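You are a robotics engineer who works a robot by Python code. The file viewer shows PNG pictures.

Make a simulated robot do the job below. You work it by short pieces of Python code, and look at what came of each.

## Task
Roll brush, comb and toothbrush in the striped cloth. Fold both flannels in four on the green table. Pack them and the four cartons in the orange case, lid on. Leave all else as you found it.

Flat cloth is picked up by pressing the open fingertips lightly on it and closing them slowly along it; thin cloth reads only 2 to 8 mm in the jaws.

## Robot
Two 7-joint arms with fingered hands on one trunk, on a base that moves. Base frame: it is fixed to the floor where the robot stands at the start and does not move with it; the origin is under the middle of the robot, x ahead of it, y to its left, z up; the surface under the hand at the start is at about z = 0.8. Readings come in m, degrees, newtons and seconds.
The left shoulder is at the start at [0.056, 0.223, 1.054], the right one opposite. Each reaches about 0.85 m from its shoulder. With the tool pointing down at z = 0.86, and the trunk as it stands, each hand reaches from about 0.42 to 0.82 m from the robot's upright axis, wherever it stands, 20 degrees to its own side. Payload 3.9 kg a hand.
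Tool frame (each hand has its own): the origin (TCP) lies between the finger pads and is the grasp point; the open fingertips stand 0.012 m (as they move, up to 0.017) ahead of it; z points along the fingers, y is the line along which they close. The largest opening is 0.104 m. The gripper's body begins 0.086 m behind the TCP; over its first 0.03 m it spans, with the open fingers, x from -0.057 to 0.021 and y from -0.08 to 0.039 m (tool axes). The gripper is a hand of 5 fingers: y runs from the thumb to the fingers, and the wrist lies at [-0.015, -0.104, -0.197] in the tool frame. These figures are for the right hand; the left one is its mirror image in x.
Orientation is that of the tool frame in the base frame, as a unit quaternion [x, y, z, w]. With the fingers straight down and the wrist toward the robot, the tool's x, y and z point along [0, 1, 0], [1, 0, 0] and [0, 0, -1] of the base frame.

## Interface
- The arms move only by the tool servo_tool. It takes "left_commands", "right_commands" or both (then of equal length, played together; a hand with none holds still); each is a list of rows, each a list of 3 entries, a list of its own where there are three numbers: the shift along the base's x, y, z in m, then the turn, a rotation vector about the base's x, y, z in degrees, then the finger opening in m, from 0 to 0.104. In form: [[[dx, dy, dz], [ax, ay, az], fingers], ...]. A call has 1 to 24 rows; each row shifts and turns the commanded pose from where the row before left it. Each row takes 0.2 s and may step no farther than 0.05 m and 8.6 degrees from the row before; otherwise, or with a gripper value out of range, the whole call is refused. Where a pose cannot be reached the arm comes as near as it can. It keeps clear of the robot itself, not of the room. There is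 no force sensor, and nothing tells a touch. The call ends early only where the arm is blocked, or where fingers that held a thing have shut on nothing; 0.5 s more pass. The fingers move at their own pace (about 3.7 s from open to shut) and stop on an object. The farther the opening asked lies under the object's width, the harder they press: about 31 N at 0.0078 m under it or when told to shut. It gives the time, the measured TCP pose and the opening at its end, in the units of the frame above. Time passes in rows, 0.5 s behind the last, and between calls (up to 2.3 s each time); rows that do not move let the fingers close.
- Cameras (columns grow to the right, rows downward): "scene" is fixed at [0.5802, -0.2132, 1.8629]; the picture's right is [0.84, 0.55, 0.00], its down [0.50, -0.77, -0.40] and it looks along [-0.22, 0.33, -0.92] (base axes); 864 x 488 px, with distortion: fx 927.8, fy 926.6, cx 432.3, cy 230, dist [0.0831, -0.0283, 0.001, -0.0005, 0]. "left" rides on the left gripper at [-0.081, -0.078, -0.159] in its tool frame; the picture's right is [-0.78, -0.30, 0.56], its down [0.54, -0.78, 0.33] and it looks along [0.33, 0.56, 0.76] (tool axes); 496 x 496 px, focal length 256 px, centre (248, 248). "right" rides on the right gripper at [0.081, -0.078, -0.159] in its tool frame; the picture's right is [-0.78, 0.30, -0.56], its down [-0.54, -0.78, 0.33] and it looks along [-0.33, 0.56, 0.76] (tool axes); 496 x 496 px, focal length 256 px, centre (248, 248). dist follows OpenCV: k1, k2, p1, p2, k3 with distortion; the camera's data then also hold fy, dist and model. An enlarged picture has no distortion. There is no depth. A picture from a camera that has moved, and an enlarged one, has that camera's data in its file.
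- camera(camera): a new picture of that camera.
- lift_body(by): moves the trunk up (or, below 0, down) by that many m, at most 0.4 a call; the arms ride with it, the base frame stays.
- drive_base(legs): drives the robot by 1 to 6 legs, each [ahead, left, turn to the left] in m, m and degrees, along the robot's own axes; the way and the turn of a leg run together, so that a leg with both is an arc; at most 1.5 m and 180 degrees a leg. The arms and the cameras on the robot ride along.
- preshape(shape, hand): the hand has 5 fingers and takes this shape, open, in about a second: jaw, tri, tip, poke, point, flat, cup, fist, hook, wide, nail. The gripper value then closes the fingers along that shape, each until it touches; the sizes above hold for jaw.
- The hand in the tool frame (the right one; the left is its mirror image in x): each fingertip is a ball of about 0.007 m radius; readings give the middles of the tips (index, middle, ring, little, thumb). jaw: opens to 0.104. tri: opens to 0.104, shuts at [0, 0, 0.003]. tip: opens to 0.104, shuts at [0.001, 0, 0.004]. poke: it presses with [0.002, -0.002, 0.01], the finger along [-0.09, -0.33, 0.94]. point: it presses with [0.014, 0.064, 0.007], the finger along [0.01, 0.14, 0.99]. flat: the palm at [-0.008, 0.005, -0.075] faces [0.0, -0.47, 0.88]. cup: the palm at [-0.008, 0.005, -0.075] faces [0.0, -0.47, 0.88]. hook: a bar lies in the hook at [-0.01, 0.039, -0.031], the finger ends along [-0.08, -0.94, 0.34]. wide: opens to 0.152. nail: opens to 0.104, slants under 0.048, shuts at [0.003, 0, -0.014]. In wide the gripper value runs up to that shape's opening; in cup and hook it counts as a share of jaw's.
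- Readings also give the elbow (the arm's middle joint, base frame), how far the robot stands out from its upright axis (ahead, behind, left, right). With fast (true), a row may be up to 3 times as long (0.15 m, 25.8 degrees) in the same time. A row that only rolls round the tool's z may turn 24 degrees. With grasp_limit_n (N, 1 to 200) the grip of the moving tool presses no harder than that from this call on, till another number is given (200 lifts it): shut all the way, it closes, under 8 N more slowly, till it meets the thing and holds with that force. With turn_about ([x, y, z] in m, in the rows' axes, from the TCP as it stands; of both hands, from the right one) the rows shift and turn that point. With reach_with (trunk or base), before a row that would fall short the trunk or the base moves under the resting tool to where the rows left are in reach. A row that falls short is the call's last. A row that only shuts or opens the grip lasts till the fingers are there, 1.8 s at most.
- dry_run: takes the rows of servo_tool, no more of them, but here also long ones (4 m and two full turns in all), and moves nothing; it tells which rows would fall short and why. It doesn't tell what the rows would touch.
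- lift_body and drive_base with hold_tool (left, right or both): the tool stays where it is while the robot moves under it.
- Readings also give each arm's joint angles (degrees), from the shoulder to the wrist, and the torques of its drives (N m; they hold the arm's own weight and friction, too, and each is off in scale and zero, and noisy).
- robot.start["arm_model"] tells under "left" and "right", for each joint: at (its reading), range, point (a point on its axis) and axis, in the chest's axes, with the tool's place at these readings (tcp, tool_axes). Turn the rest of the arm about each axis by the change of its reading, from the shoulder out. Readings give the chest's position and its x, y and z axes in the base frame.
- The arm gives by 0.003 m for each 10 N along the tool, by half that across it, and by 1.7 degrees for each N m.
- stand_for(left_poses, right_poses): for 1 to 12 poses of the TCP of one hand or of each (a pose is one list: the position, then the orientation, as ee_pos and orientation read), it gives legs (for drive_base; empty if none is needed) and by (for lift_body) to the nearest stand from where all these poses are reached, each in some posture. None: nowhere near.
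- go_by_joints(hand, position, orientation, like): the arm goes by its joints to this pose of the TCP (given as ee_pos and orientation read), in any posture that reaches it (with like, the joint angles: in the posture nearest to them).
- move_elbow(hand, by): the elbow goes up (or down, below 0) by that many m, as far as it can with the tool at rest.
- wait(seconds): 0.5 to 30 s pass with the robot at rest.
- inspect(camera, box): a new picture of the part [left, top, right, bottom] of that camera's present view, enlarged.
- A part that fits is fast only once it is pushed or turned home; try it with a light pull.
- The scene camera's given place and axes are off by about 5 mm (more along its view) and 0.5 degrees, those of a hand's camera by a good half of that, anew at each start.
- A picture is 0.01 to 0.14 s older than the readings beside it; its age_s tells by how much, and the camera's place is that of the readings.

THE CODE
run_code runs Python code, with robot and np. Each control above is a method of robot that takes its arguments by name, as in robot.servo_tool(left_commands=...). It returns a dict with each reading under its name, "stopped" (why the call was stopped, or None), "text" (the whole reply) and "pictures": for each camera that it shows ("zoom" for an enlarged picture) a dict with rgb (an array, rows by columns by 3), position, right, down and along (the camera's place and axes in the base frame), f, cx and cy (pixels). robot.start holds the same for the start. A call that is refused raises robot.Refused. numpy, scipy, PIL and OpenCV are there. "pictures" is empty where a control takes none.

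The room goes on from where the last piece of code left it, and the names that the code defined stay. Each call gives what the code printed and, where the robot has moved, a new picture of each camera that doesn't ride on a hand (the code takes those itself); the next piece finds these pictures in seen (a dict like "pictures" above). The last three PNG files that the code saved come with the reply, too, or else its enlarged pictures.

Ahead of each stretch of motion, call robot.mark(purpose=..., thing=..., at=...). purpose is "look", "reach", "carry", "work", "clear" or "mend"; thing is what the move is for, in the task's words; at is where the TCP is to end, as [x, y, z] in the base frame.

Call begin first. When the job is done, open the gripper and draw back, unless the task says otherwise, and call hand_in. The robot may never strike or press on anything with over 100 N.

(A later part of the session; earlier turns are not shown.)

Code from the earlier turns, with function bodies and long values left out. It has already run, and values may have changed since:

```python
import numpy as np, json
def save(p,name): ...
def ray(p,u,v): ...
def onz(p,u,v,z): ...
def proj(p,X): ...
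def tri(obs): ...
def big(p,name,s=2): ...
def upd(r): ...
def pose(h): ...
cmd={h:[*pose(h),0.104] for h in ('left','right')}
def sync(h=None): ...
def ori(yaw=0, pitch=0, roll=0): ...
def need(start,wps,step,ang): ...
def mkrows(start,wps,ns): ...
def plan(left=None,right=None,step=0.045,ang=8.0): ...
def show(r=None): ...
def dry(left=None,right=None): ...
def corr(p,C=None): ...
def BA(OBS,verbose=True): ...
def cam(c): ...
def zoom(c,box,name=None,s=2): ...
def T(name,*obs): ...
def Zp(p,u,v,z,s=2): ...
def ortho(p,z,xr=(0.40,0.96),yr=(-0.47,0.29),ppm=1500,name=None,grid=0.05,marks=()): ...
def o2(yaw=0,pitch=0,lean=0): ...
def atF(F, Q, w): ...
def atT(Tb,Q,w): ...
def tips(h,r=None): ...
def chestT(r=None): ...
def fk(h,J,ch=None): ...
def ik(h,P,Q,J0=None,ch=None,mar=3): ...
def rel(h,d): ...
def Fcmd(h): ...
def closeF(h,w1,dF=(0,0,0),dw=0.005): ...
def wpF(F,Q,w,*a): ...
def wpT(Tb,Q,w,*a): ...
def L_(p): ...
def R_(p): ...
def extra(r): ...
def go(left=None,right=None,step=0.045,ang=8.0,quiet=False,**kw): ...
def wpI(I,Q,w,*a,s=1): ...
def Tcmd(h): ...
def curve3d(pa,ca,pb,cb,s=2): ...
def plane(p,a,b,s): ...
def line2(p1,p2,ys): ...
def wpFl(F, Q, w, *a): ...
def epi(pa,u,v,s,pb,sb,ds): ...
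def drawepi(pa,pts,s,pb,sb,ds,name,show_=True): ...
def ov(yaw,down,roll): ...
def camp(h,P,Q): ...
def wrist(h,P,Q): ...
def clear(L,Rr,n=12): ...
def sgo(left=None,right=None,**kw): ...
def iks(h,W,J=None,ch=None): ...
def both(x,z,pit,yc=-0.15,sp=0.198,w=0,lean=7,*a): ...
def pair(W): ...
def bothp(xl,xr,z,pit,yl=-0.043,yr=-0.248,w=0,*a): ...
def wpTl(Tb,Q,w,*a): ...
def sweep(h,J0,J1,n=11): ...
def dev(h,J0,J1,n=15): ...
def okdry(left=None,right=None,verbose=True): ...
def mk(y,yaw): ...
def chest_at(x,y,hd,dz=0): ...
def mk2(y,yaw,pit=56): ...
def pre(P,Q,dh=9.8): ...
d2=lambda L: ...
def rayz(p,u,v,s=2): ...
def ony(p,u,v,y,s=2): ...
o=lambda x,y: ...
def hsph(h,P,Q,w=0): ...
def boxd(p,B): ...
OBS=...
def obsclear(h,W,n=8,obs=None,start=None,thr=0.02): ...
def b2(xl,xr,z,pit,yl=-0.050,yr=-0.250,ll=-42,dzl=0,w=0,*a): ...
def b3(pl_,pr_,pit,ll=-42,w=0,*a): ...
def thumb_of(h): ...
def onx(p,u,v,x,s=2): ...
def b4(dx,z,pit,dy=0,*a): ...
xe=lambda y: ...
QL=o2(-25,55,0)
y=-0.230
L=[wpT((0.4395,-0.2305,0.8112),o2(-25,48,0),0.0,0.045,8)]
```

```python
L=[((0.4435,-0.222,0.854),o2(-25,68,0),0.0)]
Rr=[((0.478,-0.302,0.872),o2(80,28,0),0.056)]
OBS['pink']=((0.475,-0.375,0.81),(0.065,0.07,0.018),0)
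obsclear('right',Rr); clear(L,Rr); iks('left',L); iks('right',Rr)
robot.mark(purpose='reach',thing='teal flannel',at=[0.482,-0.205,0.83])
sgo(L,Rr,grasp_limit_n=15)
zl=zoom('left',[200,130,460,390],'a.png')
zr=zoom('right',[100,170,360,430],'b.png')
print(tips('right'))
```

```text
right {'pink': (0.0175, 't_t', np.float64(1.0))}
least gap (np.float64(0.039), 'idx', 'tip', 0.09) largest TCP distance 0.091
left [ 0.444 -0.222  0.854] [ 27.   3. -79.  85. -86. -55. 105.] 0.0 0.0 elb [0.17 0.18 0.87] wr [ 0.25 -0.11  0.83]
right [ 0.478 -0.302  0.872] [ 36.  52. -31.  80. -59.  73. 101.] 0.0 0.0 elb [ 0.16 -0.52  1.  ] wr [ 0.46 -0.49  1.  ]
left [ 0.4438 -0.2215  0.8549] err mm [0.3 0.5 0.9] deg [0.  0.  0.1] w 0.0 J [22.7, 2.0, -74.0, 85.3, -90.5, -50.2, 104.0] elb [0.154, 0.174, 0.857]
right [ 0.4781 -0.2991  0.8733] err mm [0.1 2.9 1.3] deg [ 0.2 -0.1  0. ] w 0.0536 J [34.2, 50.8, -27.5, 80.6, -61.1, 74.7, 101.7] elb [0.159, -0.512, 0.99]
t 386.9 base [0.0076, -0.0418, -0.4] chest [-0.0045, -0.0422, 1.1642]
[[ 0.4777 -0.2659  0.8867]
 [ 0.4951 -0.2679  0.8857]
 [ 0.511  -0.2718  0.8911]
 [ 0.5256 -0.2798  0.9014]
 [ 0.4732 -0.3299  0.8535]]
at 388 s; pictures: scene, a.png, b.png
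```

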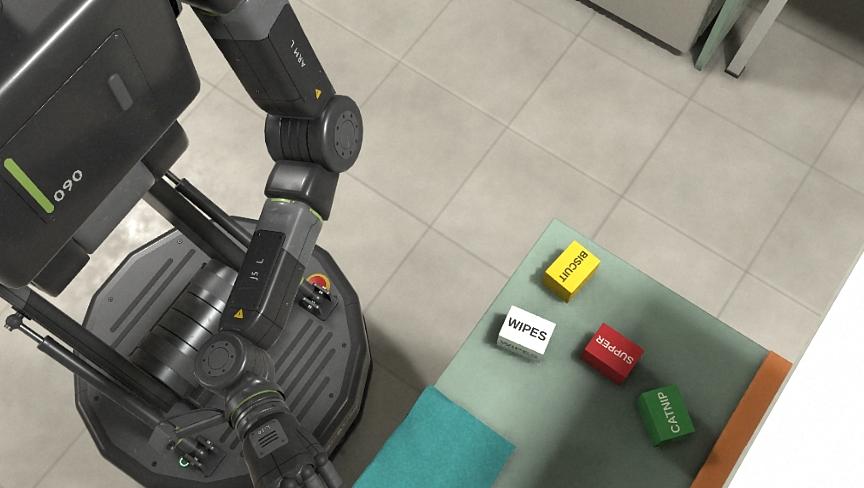

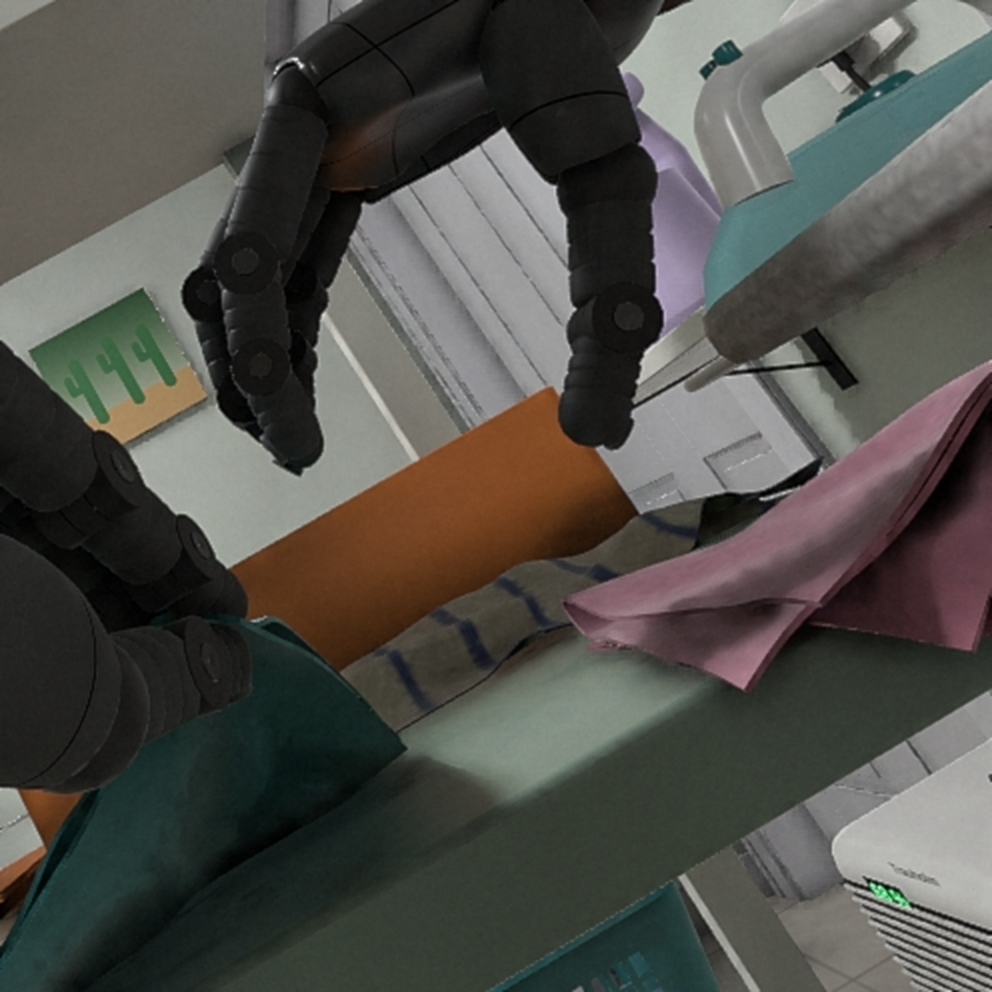

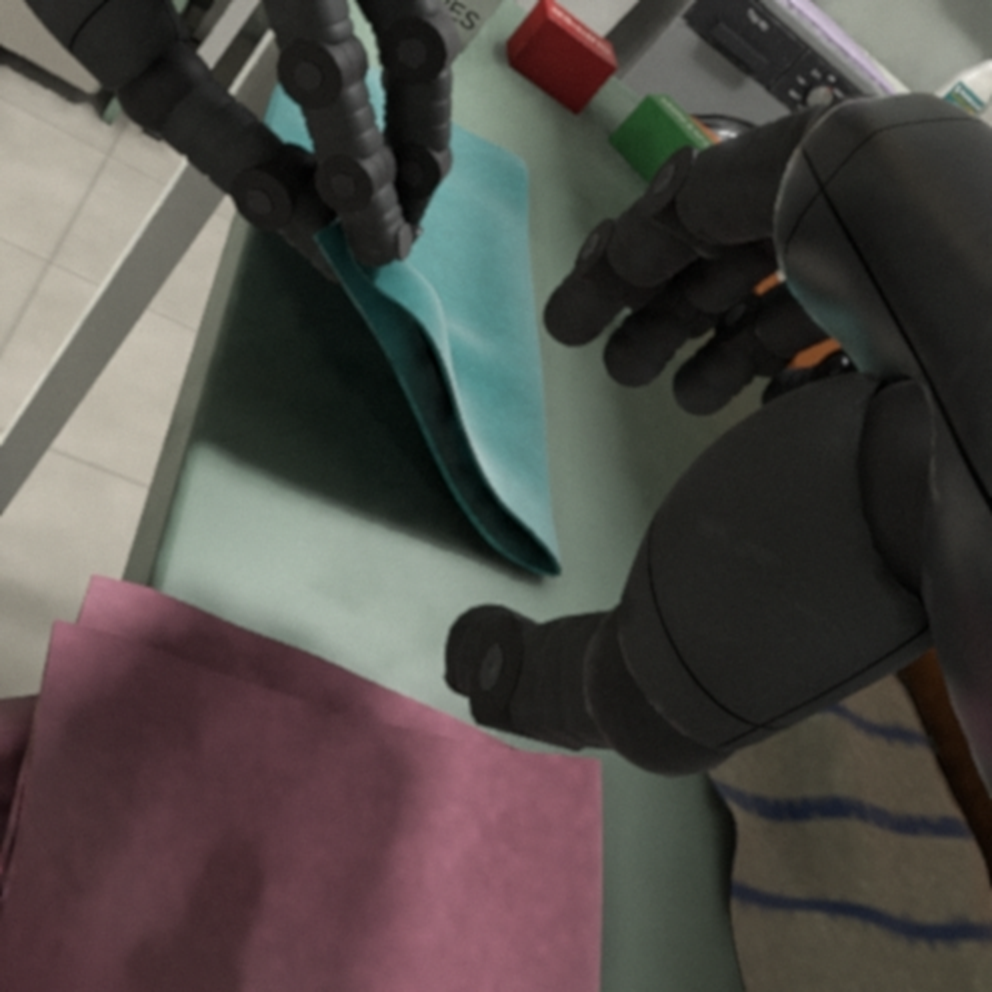

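```python
T('near corner',(zl,262,620,2),(zr,318,238,2)); T('far corner',(zl,408,748,2),(zr,560,572,2))
print('lower layer edge'); E=curve3d(zr,[(345,290),(385,360),(415,420),(445,480),(480,535),(520,562)],zl,[(262,620),(290,640),(320,662),(345,677),(375,712),(408,748)])
print('upper'); E2=curve3d(zr,[(385,290),(425,330),(448,400),(475,465),(510,512)],zl,[(262,617),(280,619),(310,645),(345,675),(375,710),(408,748)])
```

```text
near corner [ 0.4349 -0.2326  0.8515] [[-1.9, -1.0], [-0.8, 1.5]]
far corner [ 0.5442 -0.2579  0.8038] [[-2.2, -0.9], [-1.3, 1.9]]
lower layer edge
(np.float64(345.0), np.float64(290.0)) [ 0.4466 -0.2366  0.8453] 0.0
(np.float64(385.0), np.float64(360.0)) [ 0.4642 -0.2426  0.836 ] 0.0
(np.float64(415.0), np.float64(420.0)) [ 0.4796 -0.2473  0.8264] 0.24
(np.float64(445.0), np.float64(480.0)) [ 0.4968 -0.2513  0.815 ] 0.2
(np.float64(480.0), np.float64(535.0)) [ 0.5152 -0.2554  0.8062] 2.91
(np.float64(520.0), np.float64(562.0)) [ 0.5306 -0.2574  0.804 ] 2.6
upper
(np.float64(385.0), np.float64(290.0)) [ 0.4545 -0.2367  0.8507] 0.0
(np.float64(425.0), np.float64(330.0)) [ 0.4682 -0.2399  0.8475] 0.28
(np.float64(448.0), np.float64(400.0)) [ 0.4836 -0.2457  0.8355] 0.28
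(np.float64(475.0), np.float64(465.0)) [ 0.5009 -0.2503  0.823 ] 0.24
(np.float64(510.0), np.float64(512.0)) [ 0.5182 -0.2536  0.8154] 0.34
at 388 s; pictures: none, as the robot has not moved
```

```python
QR=o2(80,32,10)
Rr=[wpT((0.476,-0.280,0.815),QR,0.056,0.03),wpT((0.483,-0.232,0.8112),QR,0.056,0.016)]
obsclear('right',Rr); clear(None,Rr); iks('right',Rr)
sgo(None,Rr,grasp_limit_n=15)
zl=zoom('left',[200,170,420,390],'a.png')
zr=zoom('right',[100,170,360,430],'b.png')
print(tips('right'),tips('left'))
```

```text
right {'table': (0.0042, 't_t', np.float64(2.0)), 'pink': (-0.0035, 't_t', np.float64(0.57))}
least gap (np.float64(0.022), 'tip', 'tip', 1.45) largest TCP distance 0.084
right [ 0.481 -0.252  0.836] [ 39.  41. -33.  68. -61.  81. 101.] 0.0 0.0 elb [ 0.2  -0.47  0.97] wr [ 0.5  -0.45  0.94]
right [ 0.488 -0.204  0.832] [ 40.  37. -35.  70. -64.  76. 104.] 0.0 0.0 elb [ 0.21 -0.45  0.96] wr [ 0.5  -0.4   0.94]
left [ 0.444  -0.2215  0.8547] err mm [0.5 0.5 0.7] deg [0.1 0.2 0. ] w 0.0 J [22.8, 2.0, -74.1, 85.3, -90.5, -50.2, 103.9] elb [0.154, 0.174, 0.857]
right [ 0.4889 -0.202   0.8334] err mm [0.5 2.4 1.1] deg [ 0.2 -0.1  0. ] w 0.0536 J [39.6, 37.1, -35.5, 71.0, -62.8, 75.6, 103.7] elb [0.206, -0.453, 0.958]
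t 389.6 base [0.0076, -0.0418, -0.4] chest [-0.0042, -0.0417, 1.1642]
[[ 0.4877 -0.1703  0.85  ]
 [ 0.5049 -0.1706  0.8465]
 [ 0.5216 -0.1734  0.8493]
 [ 0.5382 -0.1808  0.8568]
 [ 0.4838 -0.2312  0.8114]] [[ 0.4472 -0.2273  0.8568]
 [ 0.4532 -0.2134  0.8532]
 [ 0.4555 -0.196   0.8545]
 [ 0.4515 -0.1779  0.86  ]
 [ 0.4454 -0.2208  0.8472]]
at 390 s; pictures: scene, a.png, b.png
```

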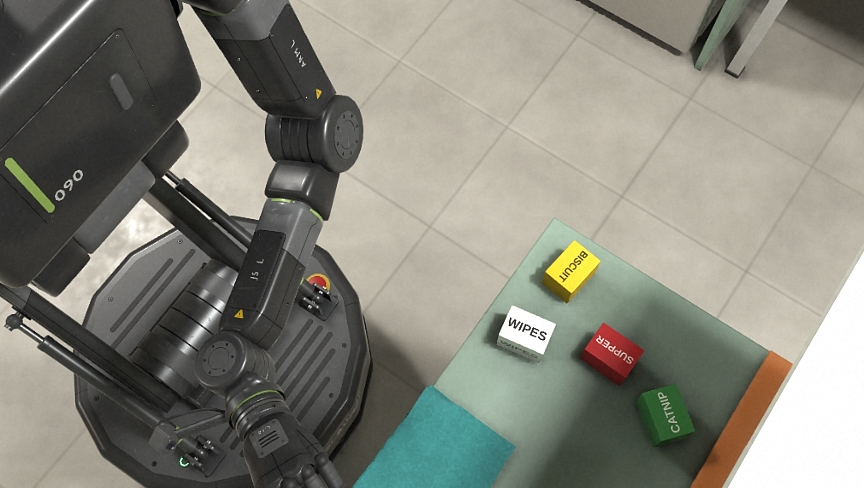

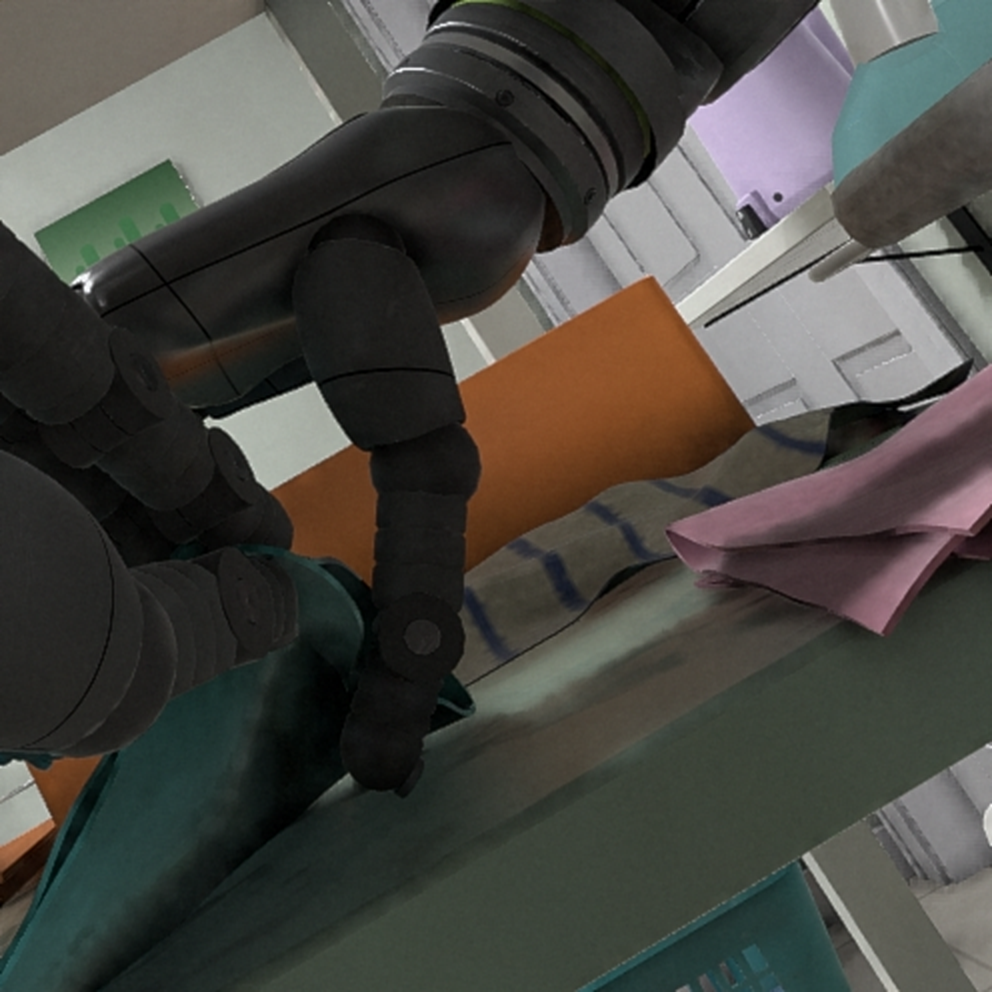

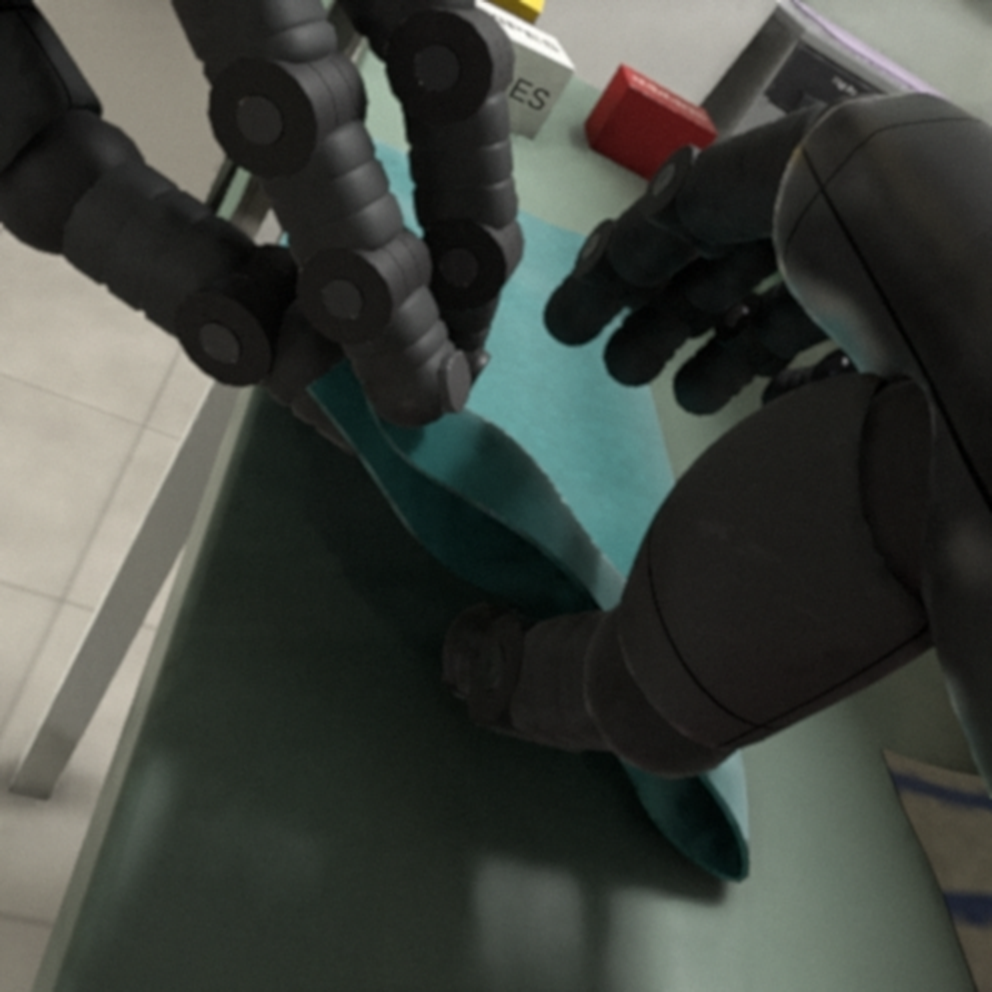

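```python
QR=o2(80,35,10)
go(None,[wpT((0.483,-0.231,0.8122),QR,0.0,0.045,10)],grasp_limit_n=15)
zl=zoom('left',[200,170,420,390],'a.png')
zr=zoom('right',[100,170,360,430],'b.png')
print(tips('right'))
```

```text
left [ 0.4443 -0.2216  0.8544] err mm [0.8 0.4 0.4] deg [0.1 0.2 0. ] w 0.0 J [22.8, 2.0, -74.1, 85.2, -90.5, -50.2, 104.1] elb [0.154, 0.174, 0.857]
right [ 0.4845 -0.2252  0.82  ] err mm [0.3 1.9 1.4] deg [ 0.4  0.  -0. ] w 0.0 J [37.7, 37.5, -33.5, 66.1, -59.3, 79.0, 97.3] elb [0.199, -0.455, 0.954]
t 392.1 base [0.0076, -0.0418, -0.4] chest [-0.0042, -0.0418, 1.1642]
[[ 0.4782 -0.2167  0.8194]
 [ 0.4948 -0.2213  0.8146]
 [ 0.5123 -0.2266  0.8152]
 [ 0.5276 -0.2326  0.8251]
 [ 0.4828 -0.2307  0.8108]]
at 393 s; pictures: scene, a.png, b.png
```

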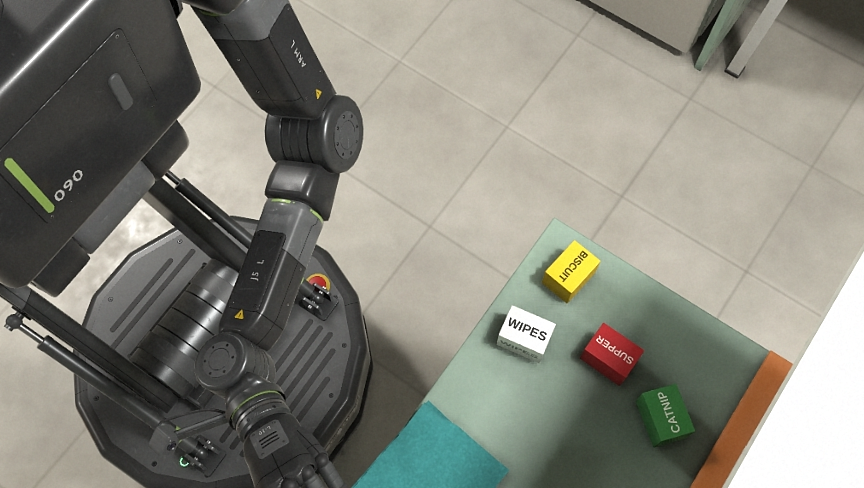

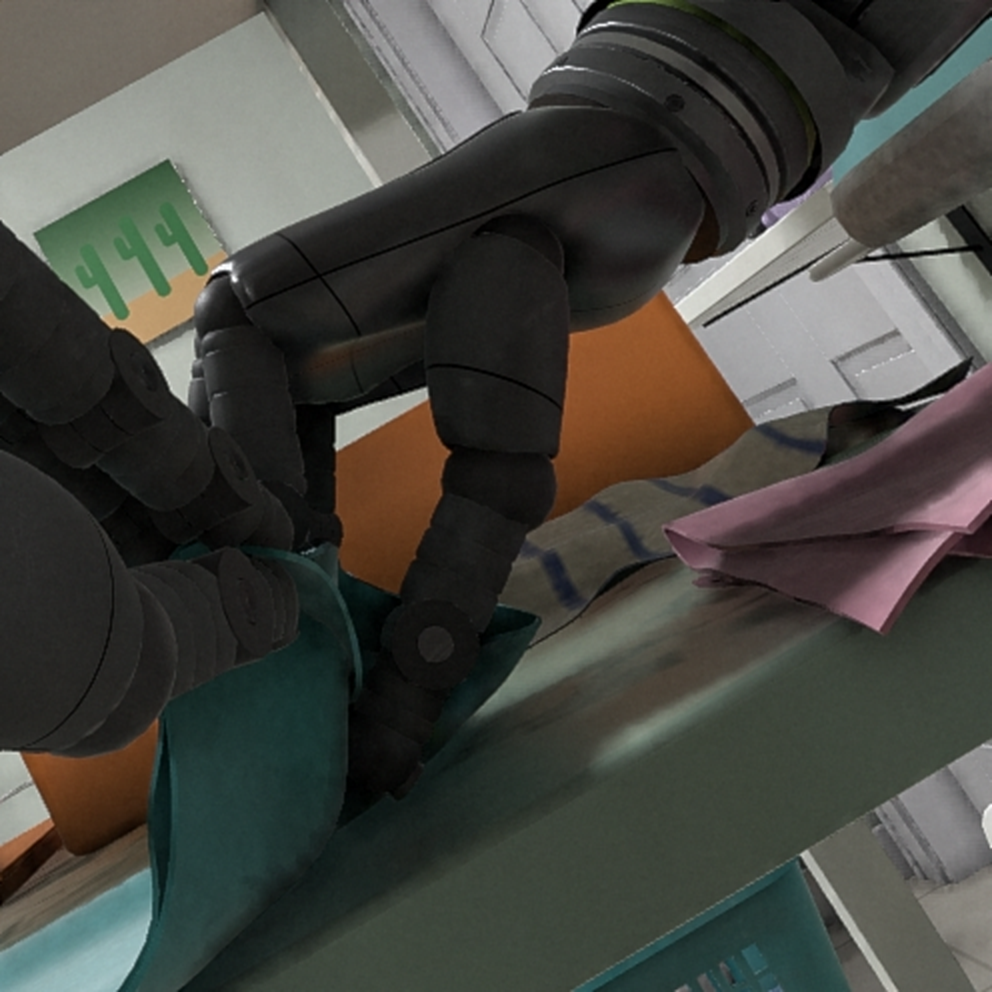

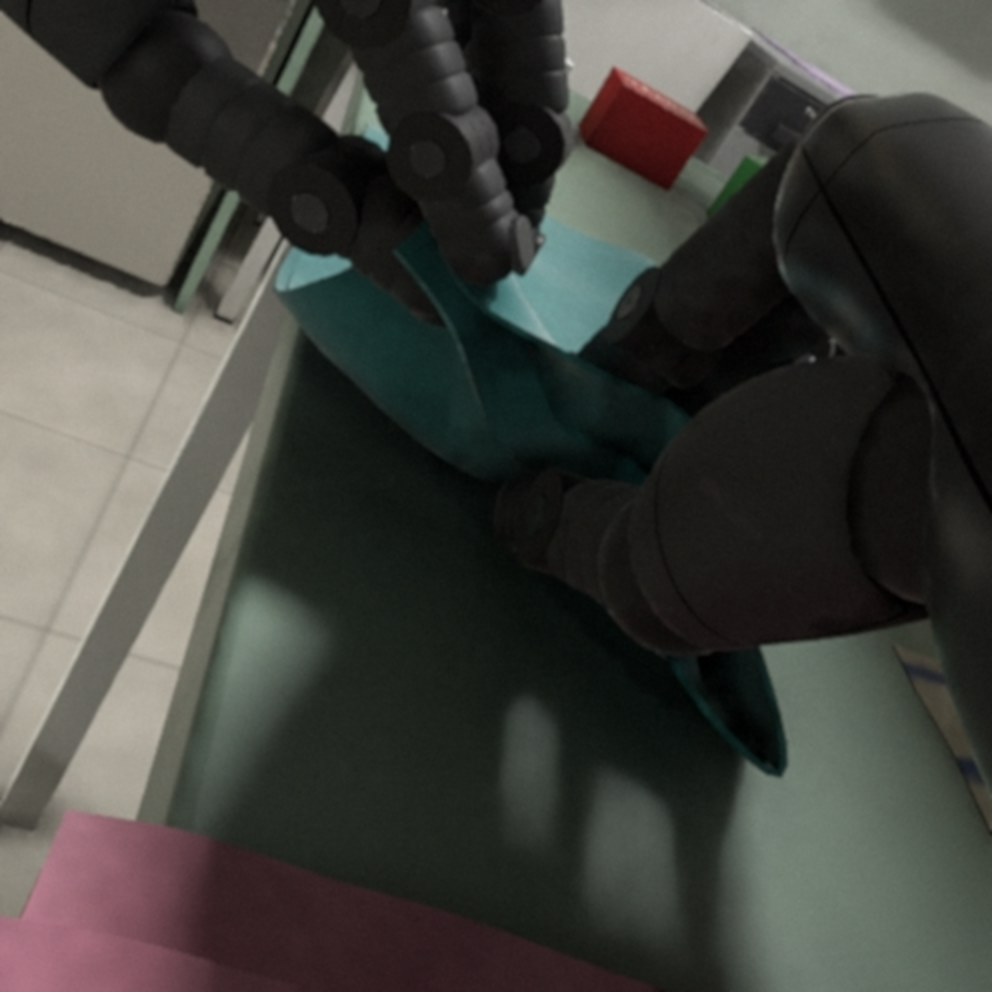

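```python
TL_=thumb_of('left'); QL=cmd['left'][1]
L=[wpT(TL_+[0,0,-0.002],QL,0.026,0.045,5),wpT(TL_+[-0.03,0.004,-0.004],QL,0.03,0.015),((0.372,-0.13,0.855),o2(-25,64,0),0.04)]
Rr=[(cmd['right'][0],cmd['right'][1],0),(cmd['right'][0]+[0,0.002,0.004],cmd['right'][1],0),((0.486,-0.21,0.853),o2(82,22,6),0)]
clear(L,Rr); iks('left',L); iks('right',Rr)
robot.mark(purpose='work',thing='teal flannel',at=[0.486,-0.21,0.853])
sgo(L,Rr,grasp_limit_n=15)
zl=zoom('left',[200,140,460,400],'a.png')
zr=zoom('right',[100,170,360,430],'b.png')
zs=zoom('scene',[330,350,570,488],'c.png')
```

```text
least gap (np.float64(0.016), 'tip', 'idx', 1.0) largest TCP distance 0.139
left [ 0.448 -0.224  0.864] [ 23.   2. -73.  86. -89. -49. 103.] 0.0 0.0 elb [0.16 0.17 0.86] wr [ 0.25 -0.12  0.84]
left [ 0.419 -0.22   0.864] [ 20.   3. -75.  90. -90. -51. 100.] 0.0 0.0 elb [0.14 0.18 0.85] wr [ 0.22 -0.11  0.84]
left [ 0.372 -0.13   0.855] [ 13.  20. -75. 109. -87. -52.  96.] 0.0 0.0 elb [0.1  0.27 0.85] wr [ 0.18 -0.02  0.85]
right [ 0.484 -0.227  0.819] [ 38.  37. -34.  66. -60.  79.  97.] 0.0 0.0 elb [ 0.2  -0.46  0.95] wr [ 0.5  -0.43  0.92]
right [ 0.484 -0.225  0.823] [ 38.  38. -34.  66. -60.  79.  98.] 0.0 0.0 elb [ 0.2  -0.46  0.95] wr [ 0.5  -0.43  0.92]
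right [ 0.486 -0.21   0.853] [ 43.  41. -39.  80. -71.  74. 113.] 0.0 0.0 elb [ 0.21 -0.47  0.98] wr [ 0.5  -0.38  0.99]
left [ 0.372  -0.1295  0.8563] err mm [0.  0.5 1.3] deg [ 0.1 -0.1  0. ] w 0.0388 J [13.1, 19.3, -74.8, 108.9, -86.9, -51.4, 95.2] elb [0.1, 0.273, 0.854]
right [ 0.486  -0.208   0.8533] err mm [0.  2.  0.3] deg [ 0.3 -0.1  0. ] w 0.0 J [42.6, 41.0, -38.1, 80.5, -71.4, 73.6, 113.3] elb [0.208, -0.47, 0.977]
t 395.2 base [0.0076, -0.0417, -0.4] chest [-0.0048, -0.0408, 1.1643]
at 395 s; pictures: scene, a.png, b.png, c.png
```

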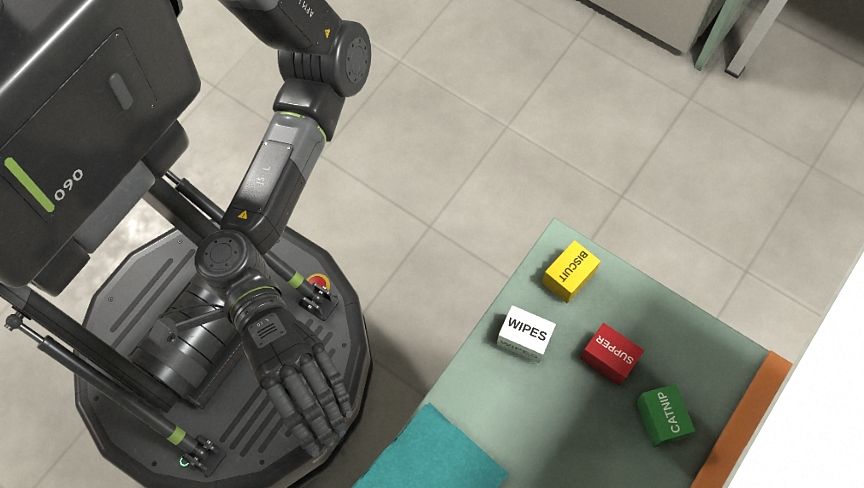

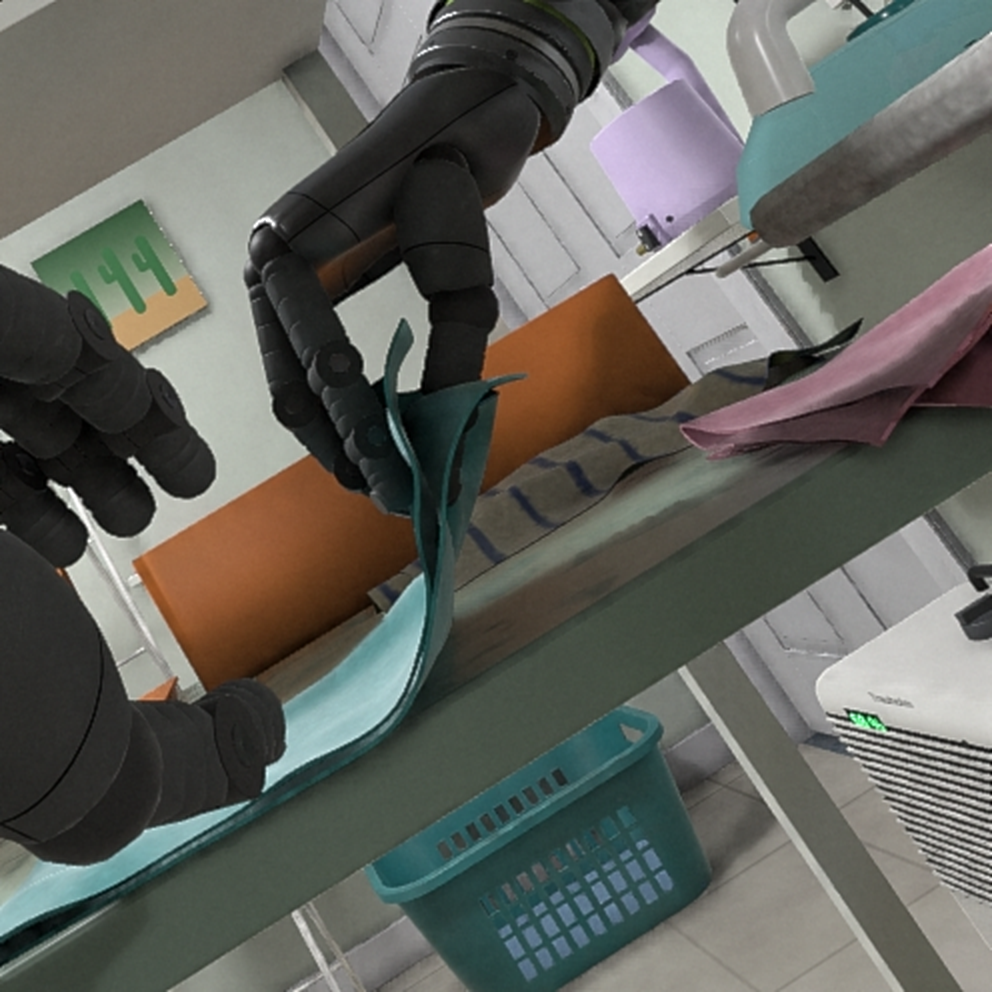

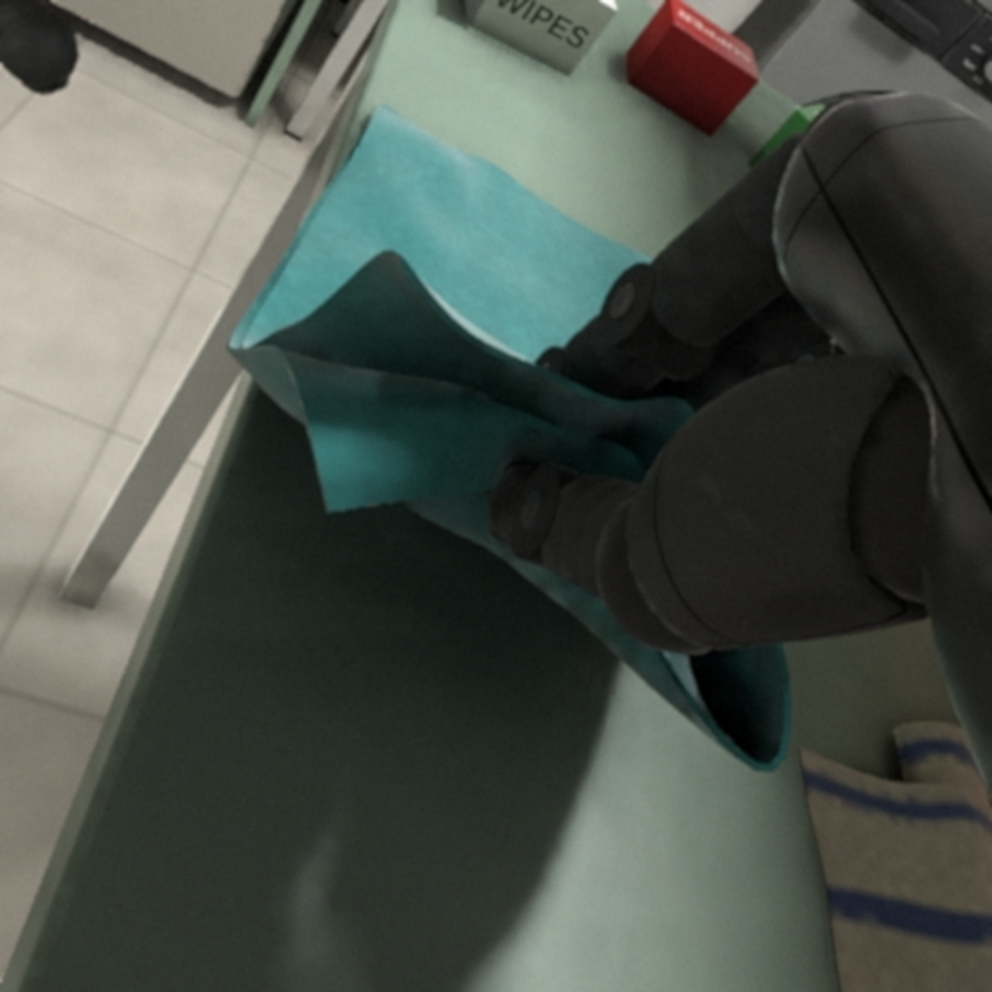

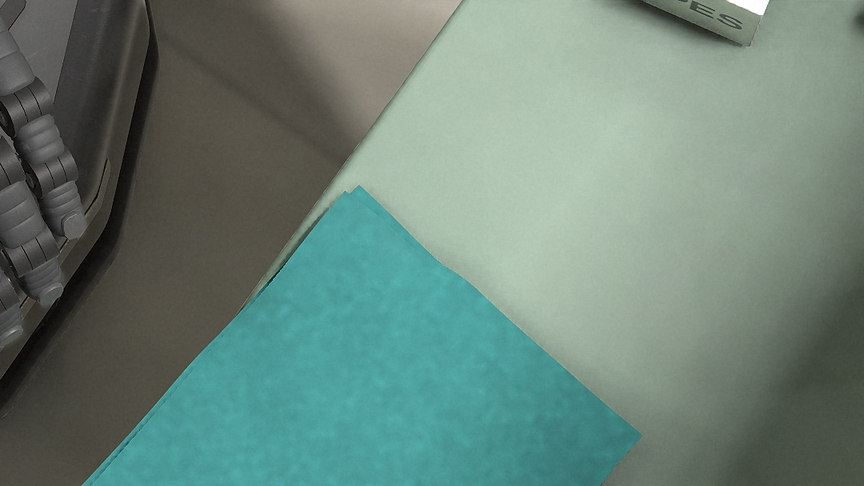

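```python
cNL=Zp(zs,359,186,0.801,1); cFL=Zp(zs,642,434,0.804,1); print(cNL,cFL,np.degrees(np.arctan2(*(cFL-cNL)[[1,0]])), Zp(zs,85,486,0.803,1))
P,Q=pose('right')
for nm,o1,o2_ in [('near upper',(zl,403,320,2),(zr,393,252,2)),('near lower',(zl,526,376,2),(zr,328,512,2)),('far',(zl,497,395,2),(zr,770,768,2)),('near bend',(zl,415,700,2),(zr,233,348,2))]:
    X=T(nm,o1,o2_); print('   tool',Q.inv().apply(X-P))
```

```text
[ 0.4512 -0.0214  0.801 ] [ 0.5688 -0.0386  0.804 ] -8.339027884426196 [ 0.4317 -0.1473  0.803 ]
near upper [ 0.4349 -0.2178  0.8909] [[0.5, 0.2], [0.6, -0.9]]
   tool [ 0.0532 -0.0012 -0.0358]
near lower [ 0.4431 -0.2416  0.8604] [[1.4, 0.2], [1.7, -2.1]]
   tool [ 0.0398 -0.0336 -0.0174]
far [ 0.5235 -0.2618  0.8618] [[-0.0, 0.0], [-0.0, 0.0]]
   tool [-0.0417 -0.0413 -0.0305]
near bend [ 0.4297 -0.1645  0.8059] [[0.9, 0.3], [0.7, -0.8]]
   tool [0.0556 0.0147 0.0633]
at 395 s; pictures: none, as the robot has not moved
```

```python
xa=lambda y:0.4985+(y+0.0707)*0.146
Rr=[((0.485,-0.185,0.870),o2(82,6,2),0),((xa(-0.15),-0.15,0.877),o2(82,-13,0),0),((xa(-0.11),-0.11,0.866),o2(81,-30,0),0),((xa(-0.085),-0.085,0.846),o2(80,-42,0),0),((xa(-0.073),-0.073,0.829),o2(80,-48,0),0,0.01)]
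obsclear('right',Rr,thr=0.03); clear(None,Rr); iks('right',Rr)
robot.mark(purpose='work',thing='teal flannel',at=[float(v) for v in Rr[-1][0]])
sgo(None,Rr,step=0.025,grasp_limit_n=15)
zl=zoom('left',[130,150,400,420],'a.png')
zr=zoom('right',[60,150,360,450],'b.png')
zs=zoom('scene',[330,350,570,488],'c.png')
```

```text
right {'table': (0.0146, 't_i', np.float64(5.0))}
least gap (np.float64(0.094), 'tip', 'tip', 2.09) largest TCP distance 0.141
right [ 0.485 -0.185  0.87 ] [ 51.  40. -46.  91. -89.  75. 132.] 0.0 0.0 elb [ 0.23 -0.46  1.  ] wr [ 0.49 -0.31  1.05]
right [ 0.487 -0.15   0.877] [  61.   30.  -56.   91. -104.   85.  148.] 0.0 0.0 elb [ 0.29 -0.42  1.02] wr [ 0.49 -0.21  1.09]
right [ 0.493 -0.11   0.866] [  69.   16.  -66.   80. -113.   95.  155.] 0.0 0.0 elb [ 0.33 -0.34  1.04] wr [ 0.51 -0.1   1.09]
right [ 0.496 -0.085  0.846] [  71.    5.  -73.   66. -118.   99.  156.] 0.0 0.0 elb [ 0.34 -0.28  1.05] wr [ 0.52 -0.03  1.06]
right [ 0.498 -0.073  0.829] [  72.   -2.  -77.   56. -120.   99.  155.] 0.0 0.0 elb [ 0.34 -0.24  1.05] wr [0.53 0.   1.04]
left [ 0.3731 -0.1289  0.8563] err mm [1.1 1.1 1.3] deg [-0.1 -0.1 -0.1] w 0.0388 J [13.2, 19.2, -74.8, 108.8, -87.1, -51.4, 95.4] elb [0.1, 0.272, 0.854]
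right [ 0.4984 -0.071   0.8293] err mm [0.2 2.  0.3] deg [ 0.1  0.1 -0.2] w 0.0 J [72.9, -1.1, -78.9, 57.1, -117.1, 98.4, 156.0] elb [0.343, -0.24, 1.056]
t 399.4 base [0.0076, -0.0418, -0.4] chest [-0.004, -0.0393, 1.1643]
at 399 s; pictures: scene, a.png, b.png, c.png
```

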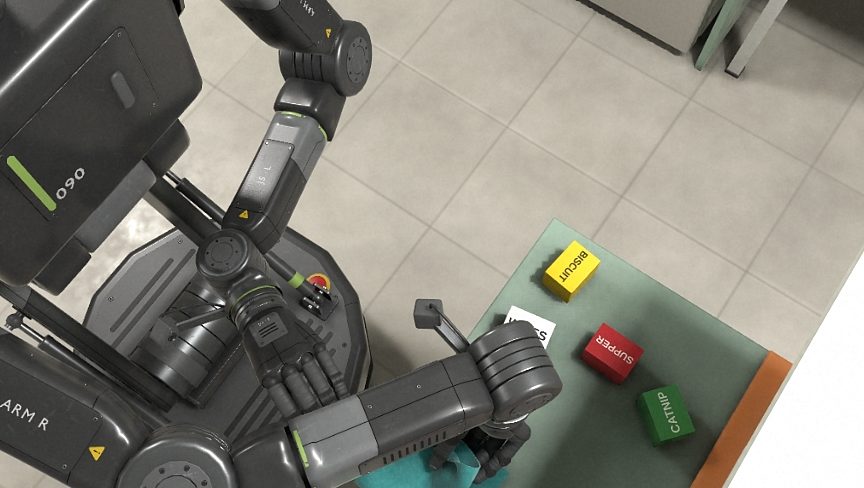

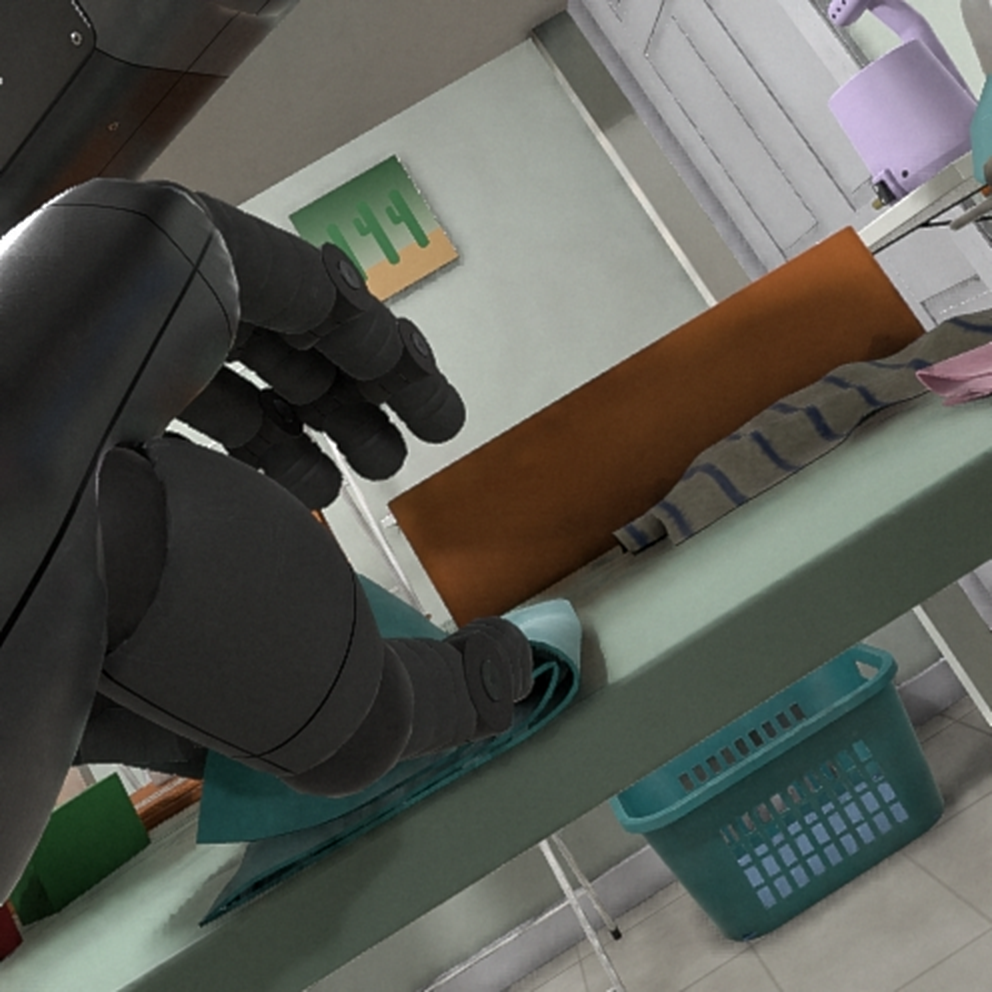

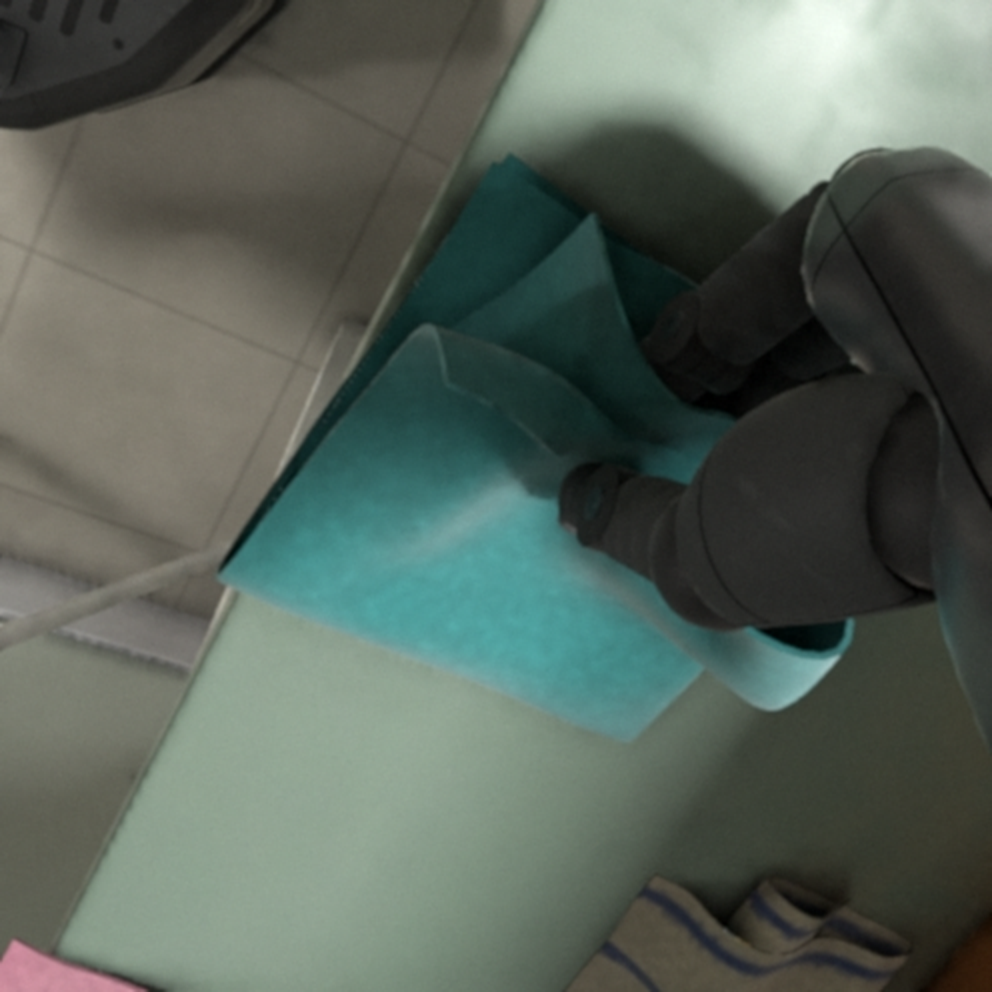

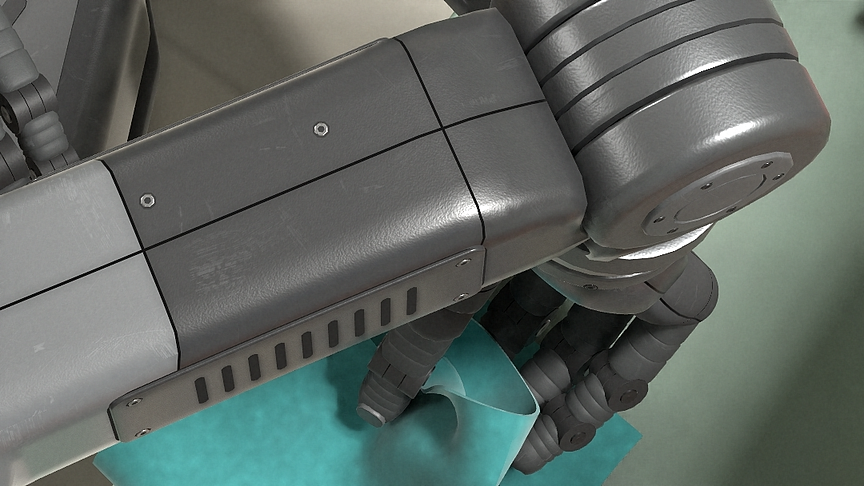

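```python
a=T('flap corner',(zl,197,842,2),(zr,593,212,2)); b_=T('lower corner',(zl,200,925,2),(zr,510,153,2))
f1=T('fold near',(zl,580,675,2),(zr,218,577,2)); f2=T('fold far',(zl,568,600,2),(zr,630,742,2))
ax=np.array([0.145,0.989,0]); print((b_-a)@ax,(b_-f1)@ax,(cFL-f2)@ax,(cmd['right'][0]-f1)@ax)
```

```text
flap corner [ 0.471  -0.0216  0.8187] [[-0.1, 0.2], [0.0, 0.3]]
lower corner [ 0.4514 -0.0201  0.8027] [[0.5, -0.5], [0.0, -0.8]]
fold near [ 0.4313 -0.1421  0.81  ] [[1.3, -4.2], [1.6, -4.5]]
fold far [ 0.5546 -0.158   0.8114] [[0.0, 0.1], [-0.0, 0.2]]
-0.001324113541154928 0.12359774036770388 0.12006009160867753 0.07806336965561252
at 399 s; pictures: none, as the robot has not moved
```

```python
QR=o2(80,-48,0)
F0=np.array([xa(-0.070),-0.070,0.8265])+QR.apply([-0.002,0.007,0.004]); print(F0)
ax=np.array([0.145,0.989,0])
Rr=[wpF(F0,QR,0.022,0.045,5),wpF(F0+ax*0.03+[0,0,-0.001],QR,0.024,0.012),wpF(F0+ax*0.062+[0,0,0.002],QR,0.026,0.016),wpF(F0+ax*0.066+[0,0,0.06],o2(80,-40,0),0.04,0.04)]
obsclear('right',Rr,thr=0.03); iks('right',Rr)
robot.mark(purpose='clear',thing='teal flannel',at=[float(v) for v in Rr[-1][0]])
sgo(None,Rr,grasp_limit_n=15)
zl=zoom('left',[130,150,400,420],'a.png')
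zr=zoom('right',[60,190,360,490],'b.png')
```

```text
[ 0.5009 -0.0687  0.8186]
right {'table': (0.0111, 't_i', np.float64(2.0)), 'WIPES': (0.0279, 'idxk', np.float64(3.0))}
right [ 0.499 -0.078  0.835] [  73.   -0.  -79.   58. -117.   99.  156.] 0.0 0.0 elb [ 0.34 -0.24  1.06] wr [ 0.53 -0.    1.04]
right [ 0.504 -0.049  0.834] [  74.   -6.  -79.   50. -117.   98.  154.] 0.0 0.0 elb [ 0.34 -0.21  1.06] wr [0.53 0.02 1.04]
right [ 0.508 -0.018  0.838] [  76.  -14.  -79.   39. -117.   96.  151.] 0.0 0.0 elb [ 0.33 -0.17  1.07] wr [0.54 0.06 1.05]
right [ 0.507 -0.021  0.899] [  79.   -5.  -73.   56. -113.  100.  157.] 0.0 0.0 elb [ 0.35 -0.22  1.09] wr [0.53 0.02 1.12]
left [ 0.3732 -0.1282  0.8557] err mm [1.2 1.8 0.7] deg [-0.1 -0.1 -0.1] w 0.0388 J [13.2, 19.3, -74.8, 108.5, -87.3, -51.5, 95.8] elb [0.1, 0.272, 0.854]
right [ 0.5072 -0.0188  0.899 ] err mm [-0.1  2.4 -0. ] deg [-0.2 -0.1  0.2] w 0.0384 J [84.7, -3.6, -84.9, 56.4, -101.0, 93.0, 158.9] elb [0.356, -0.225, 1.12]
t 402.5 base [0.0076, -0.0417, -0.4] chest [-0.004, -0.0388, 1.1651]
at 402 s; pictures: scene, a.png, b.png
```

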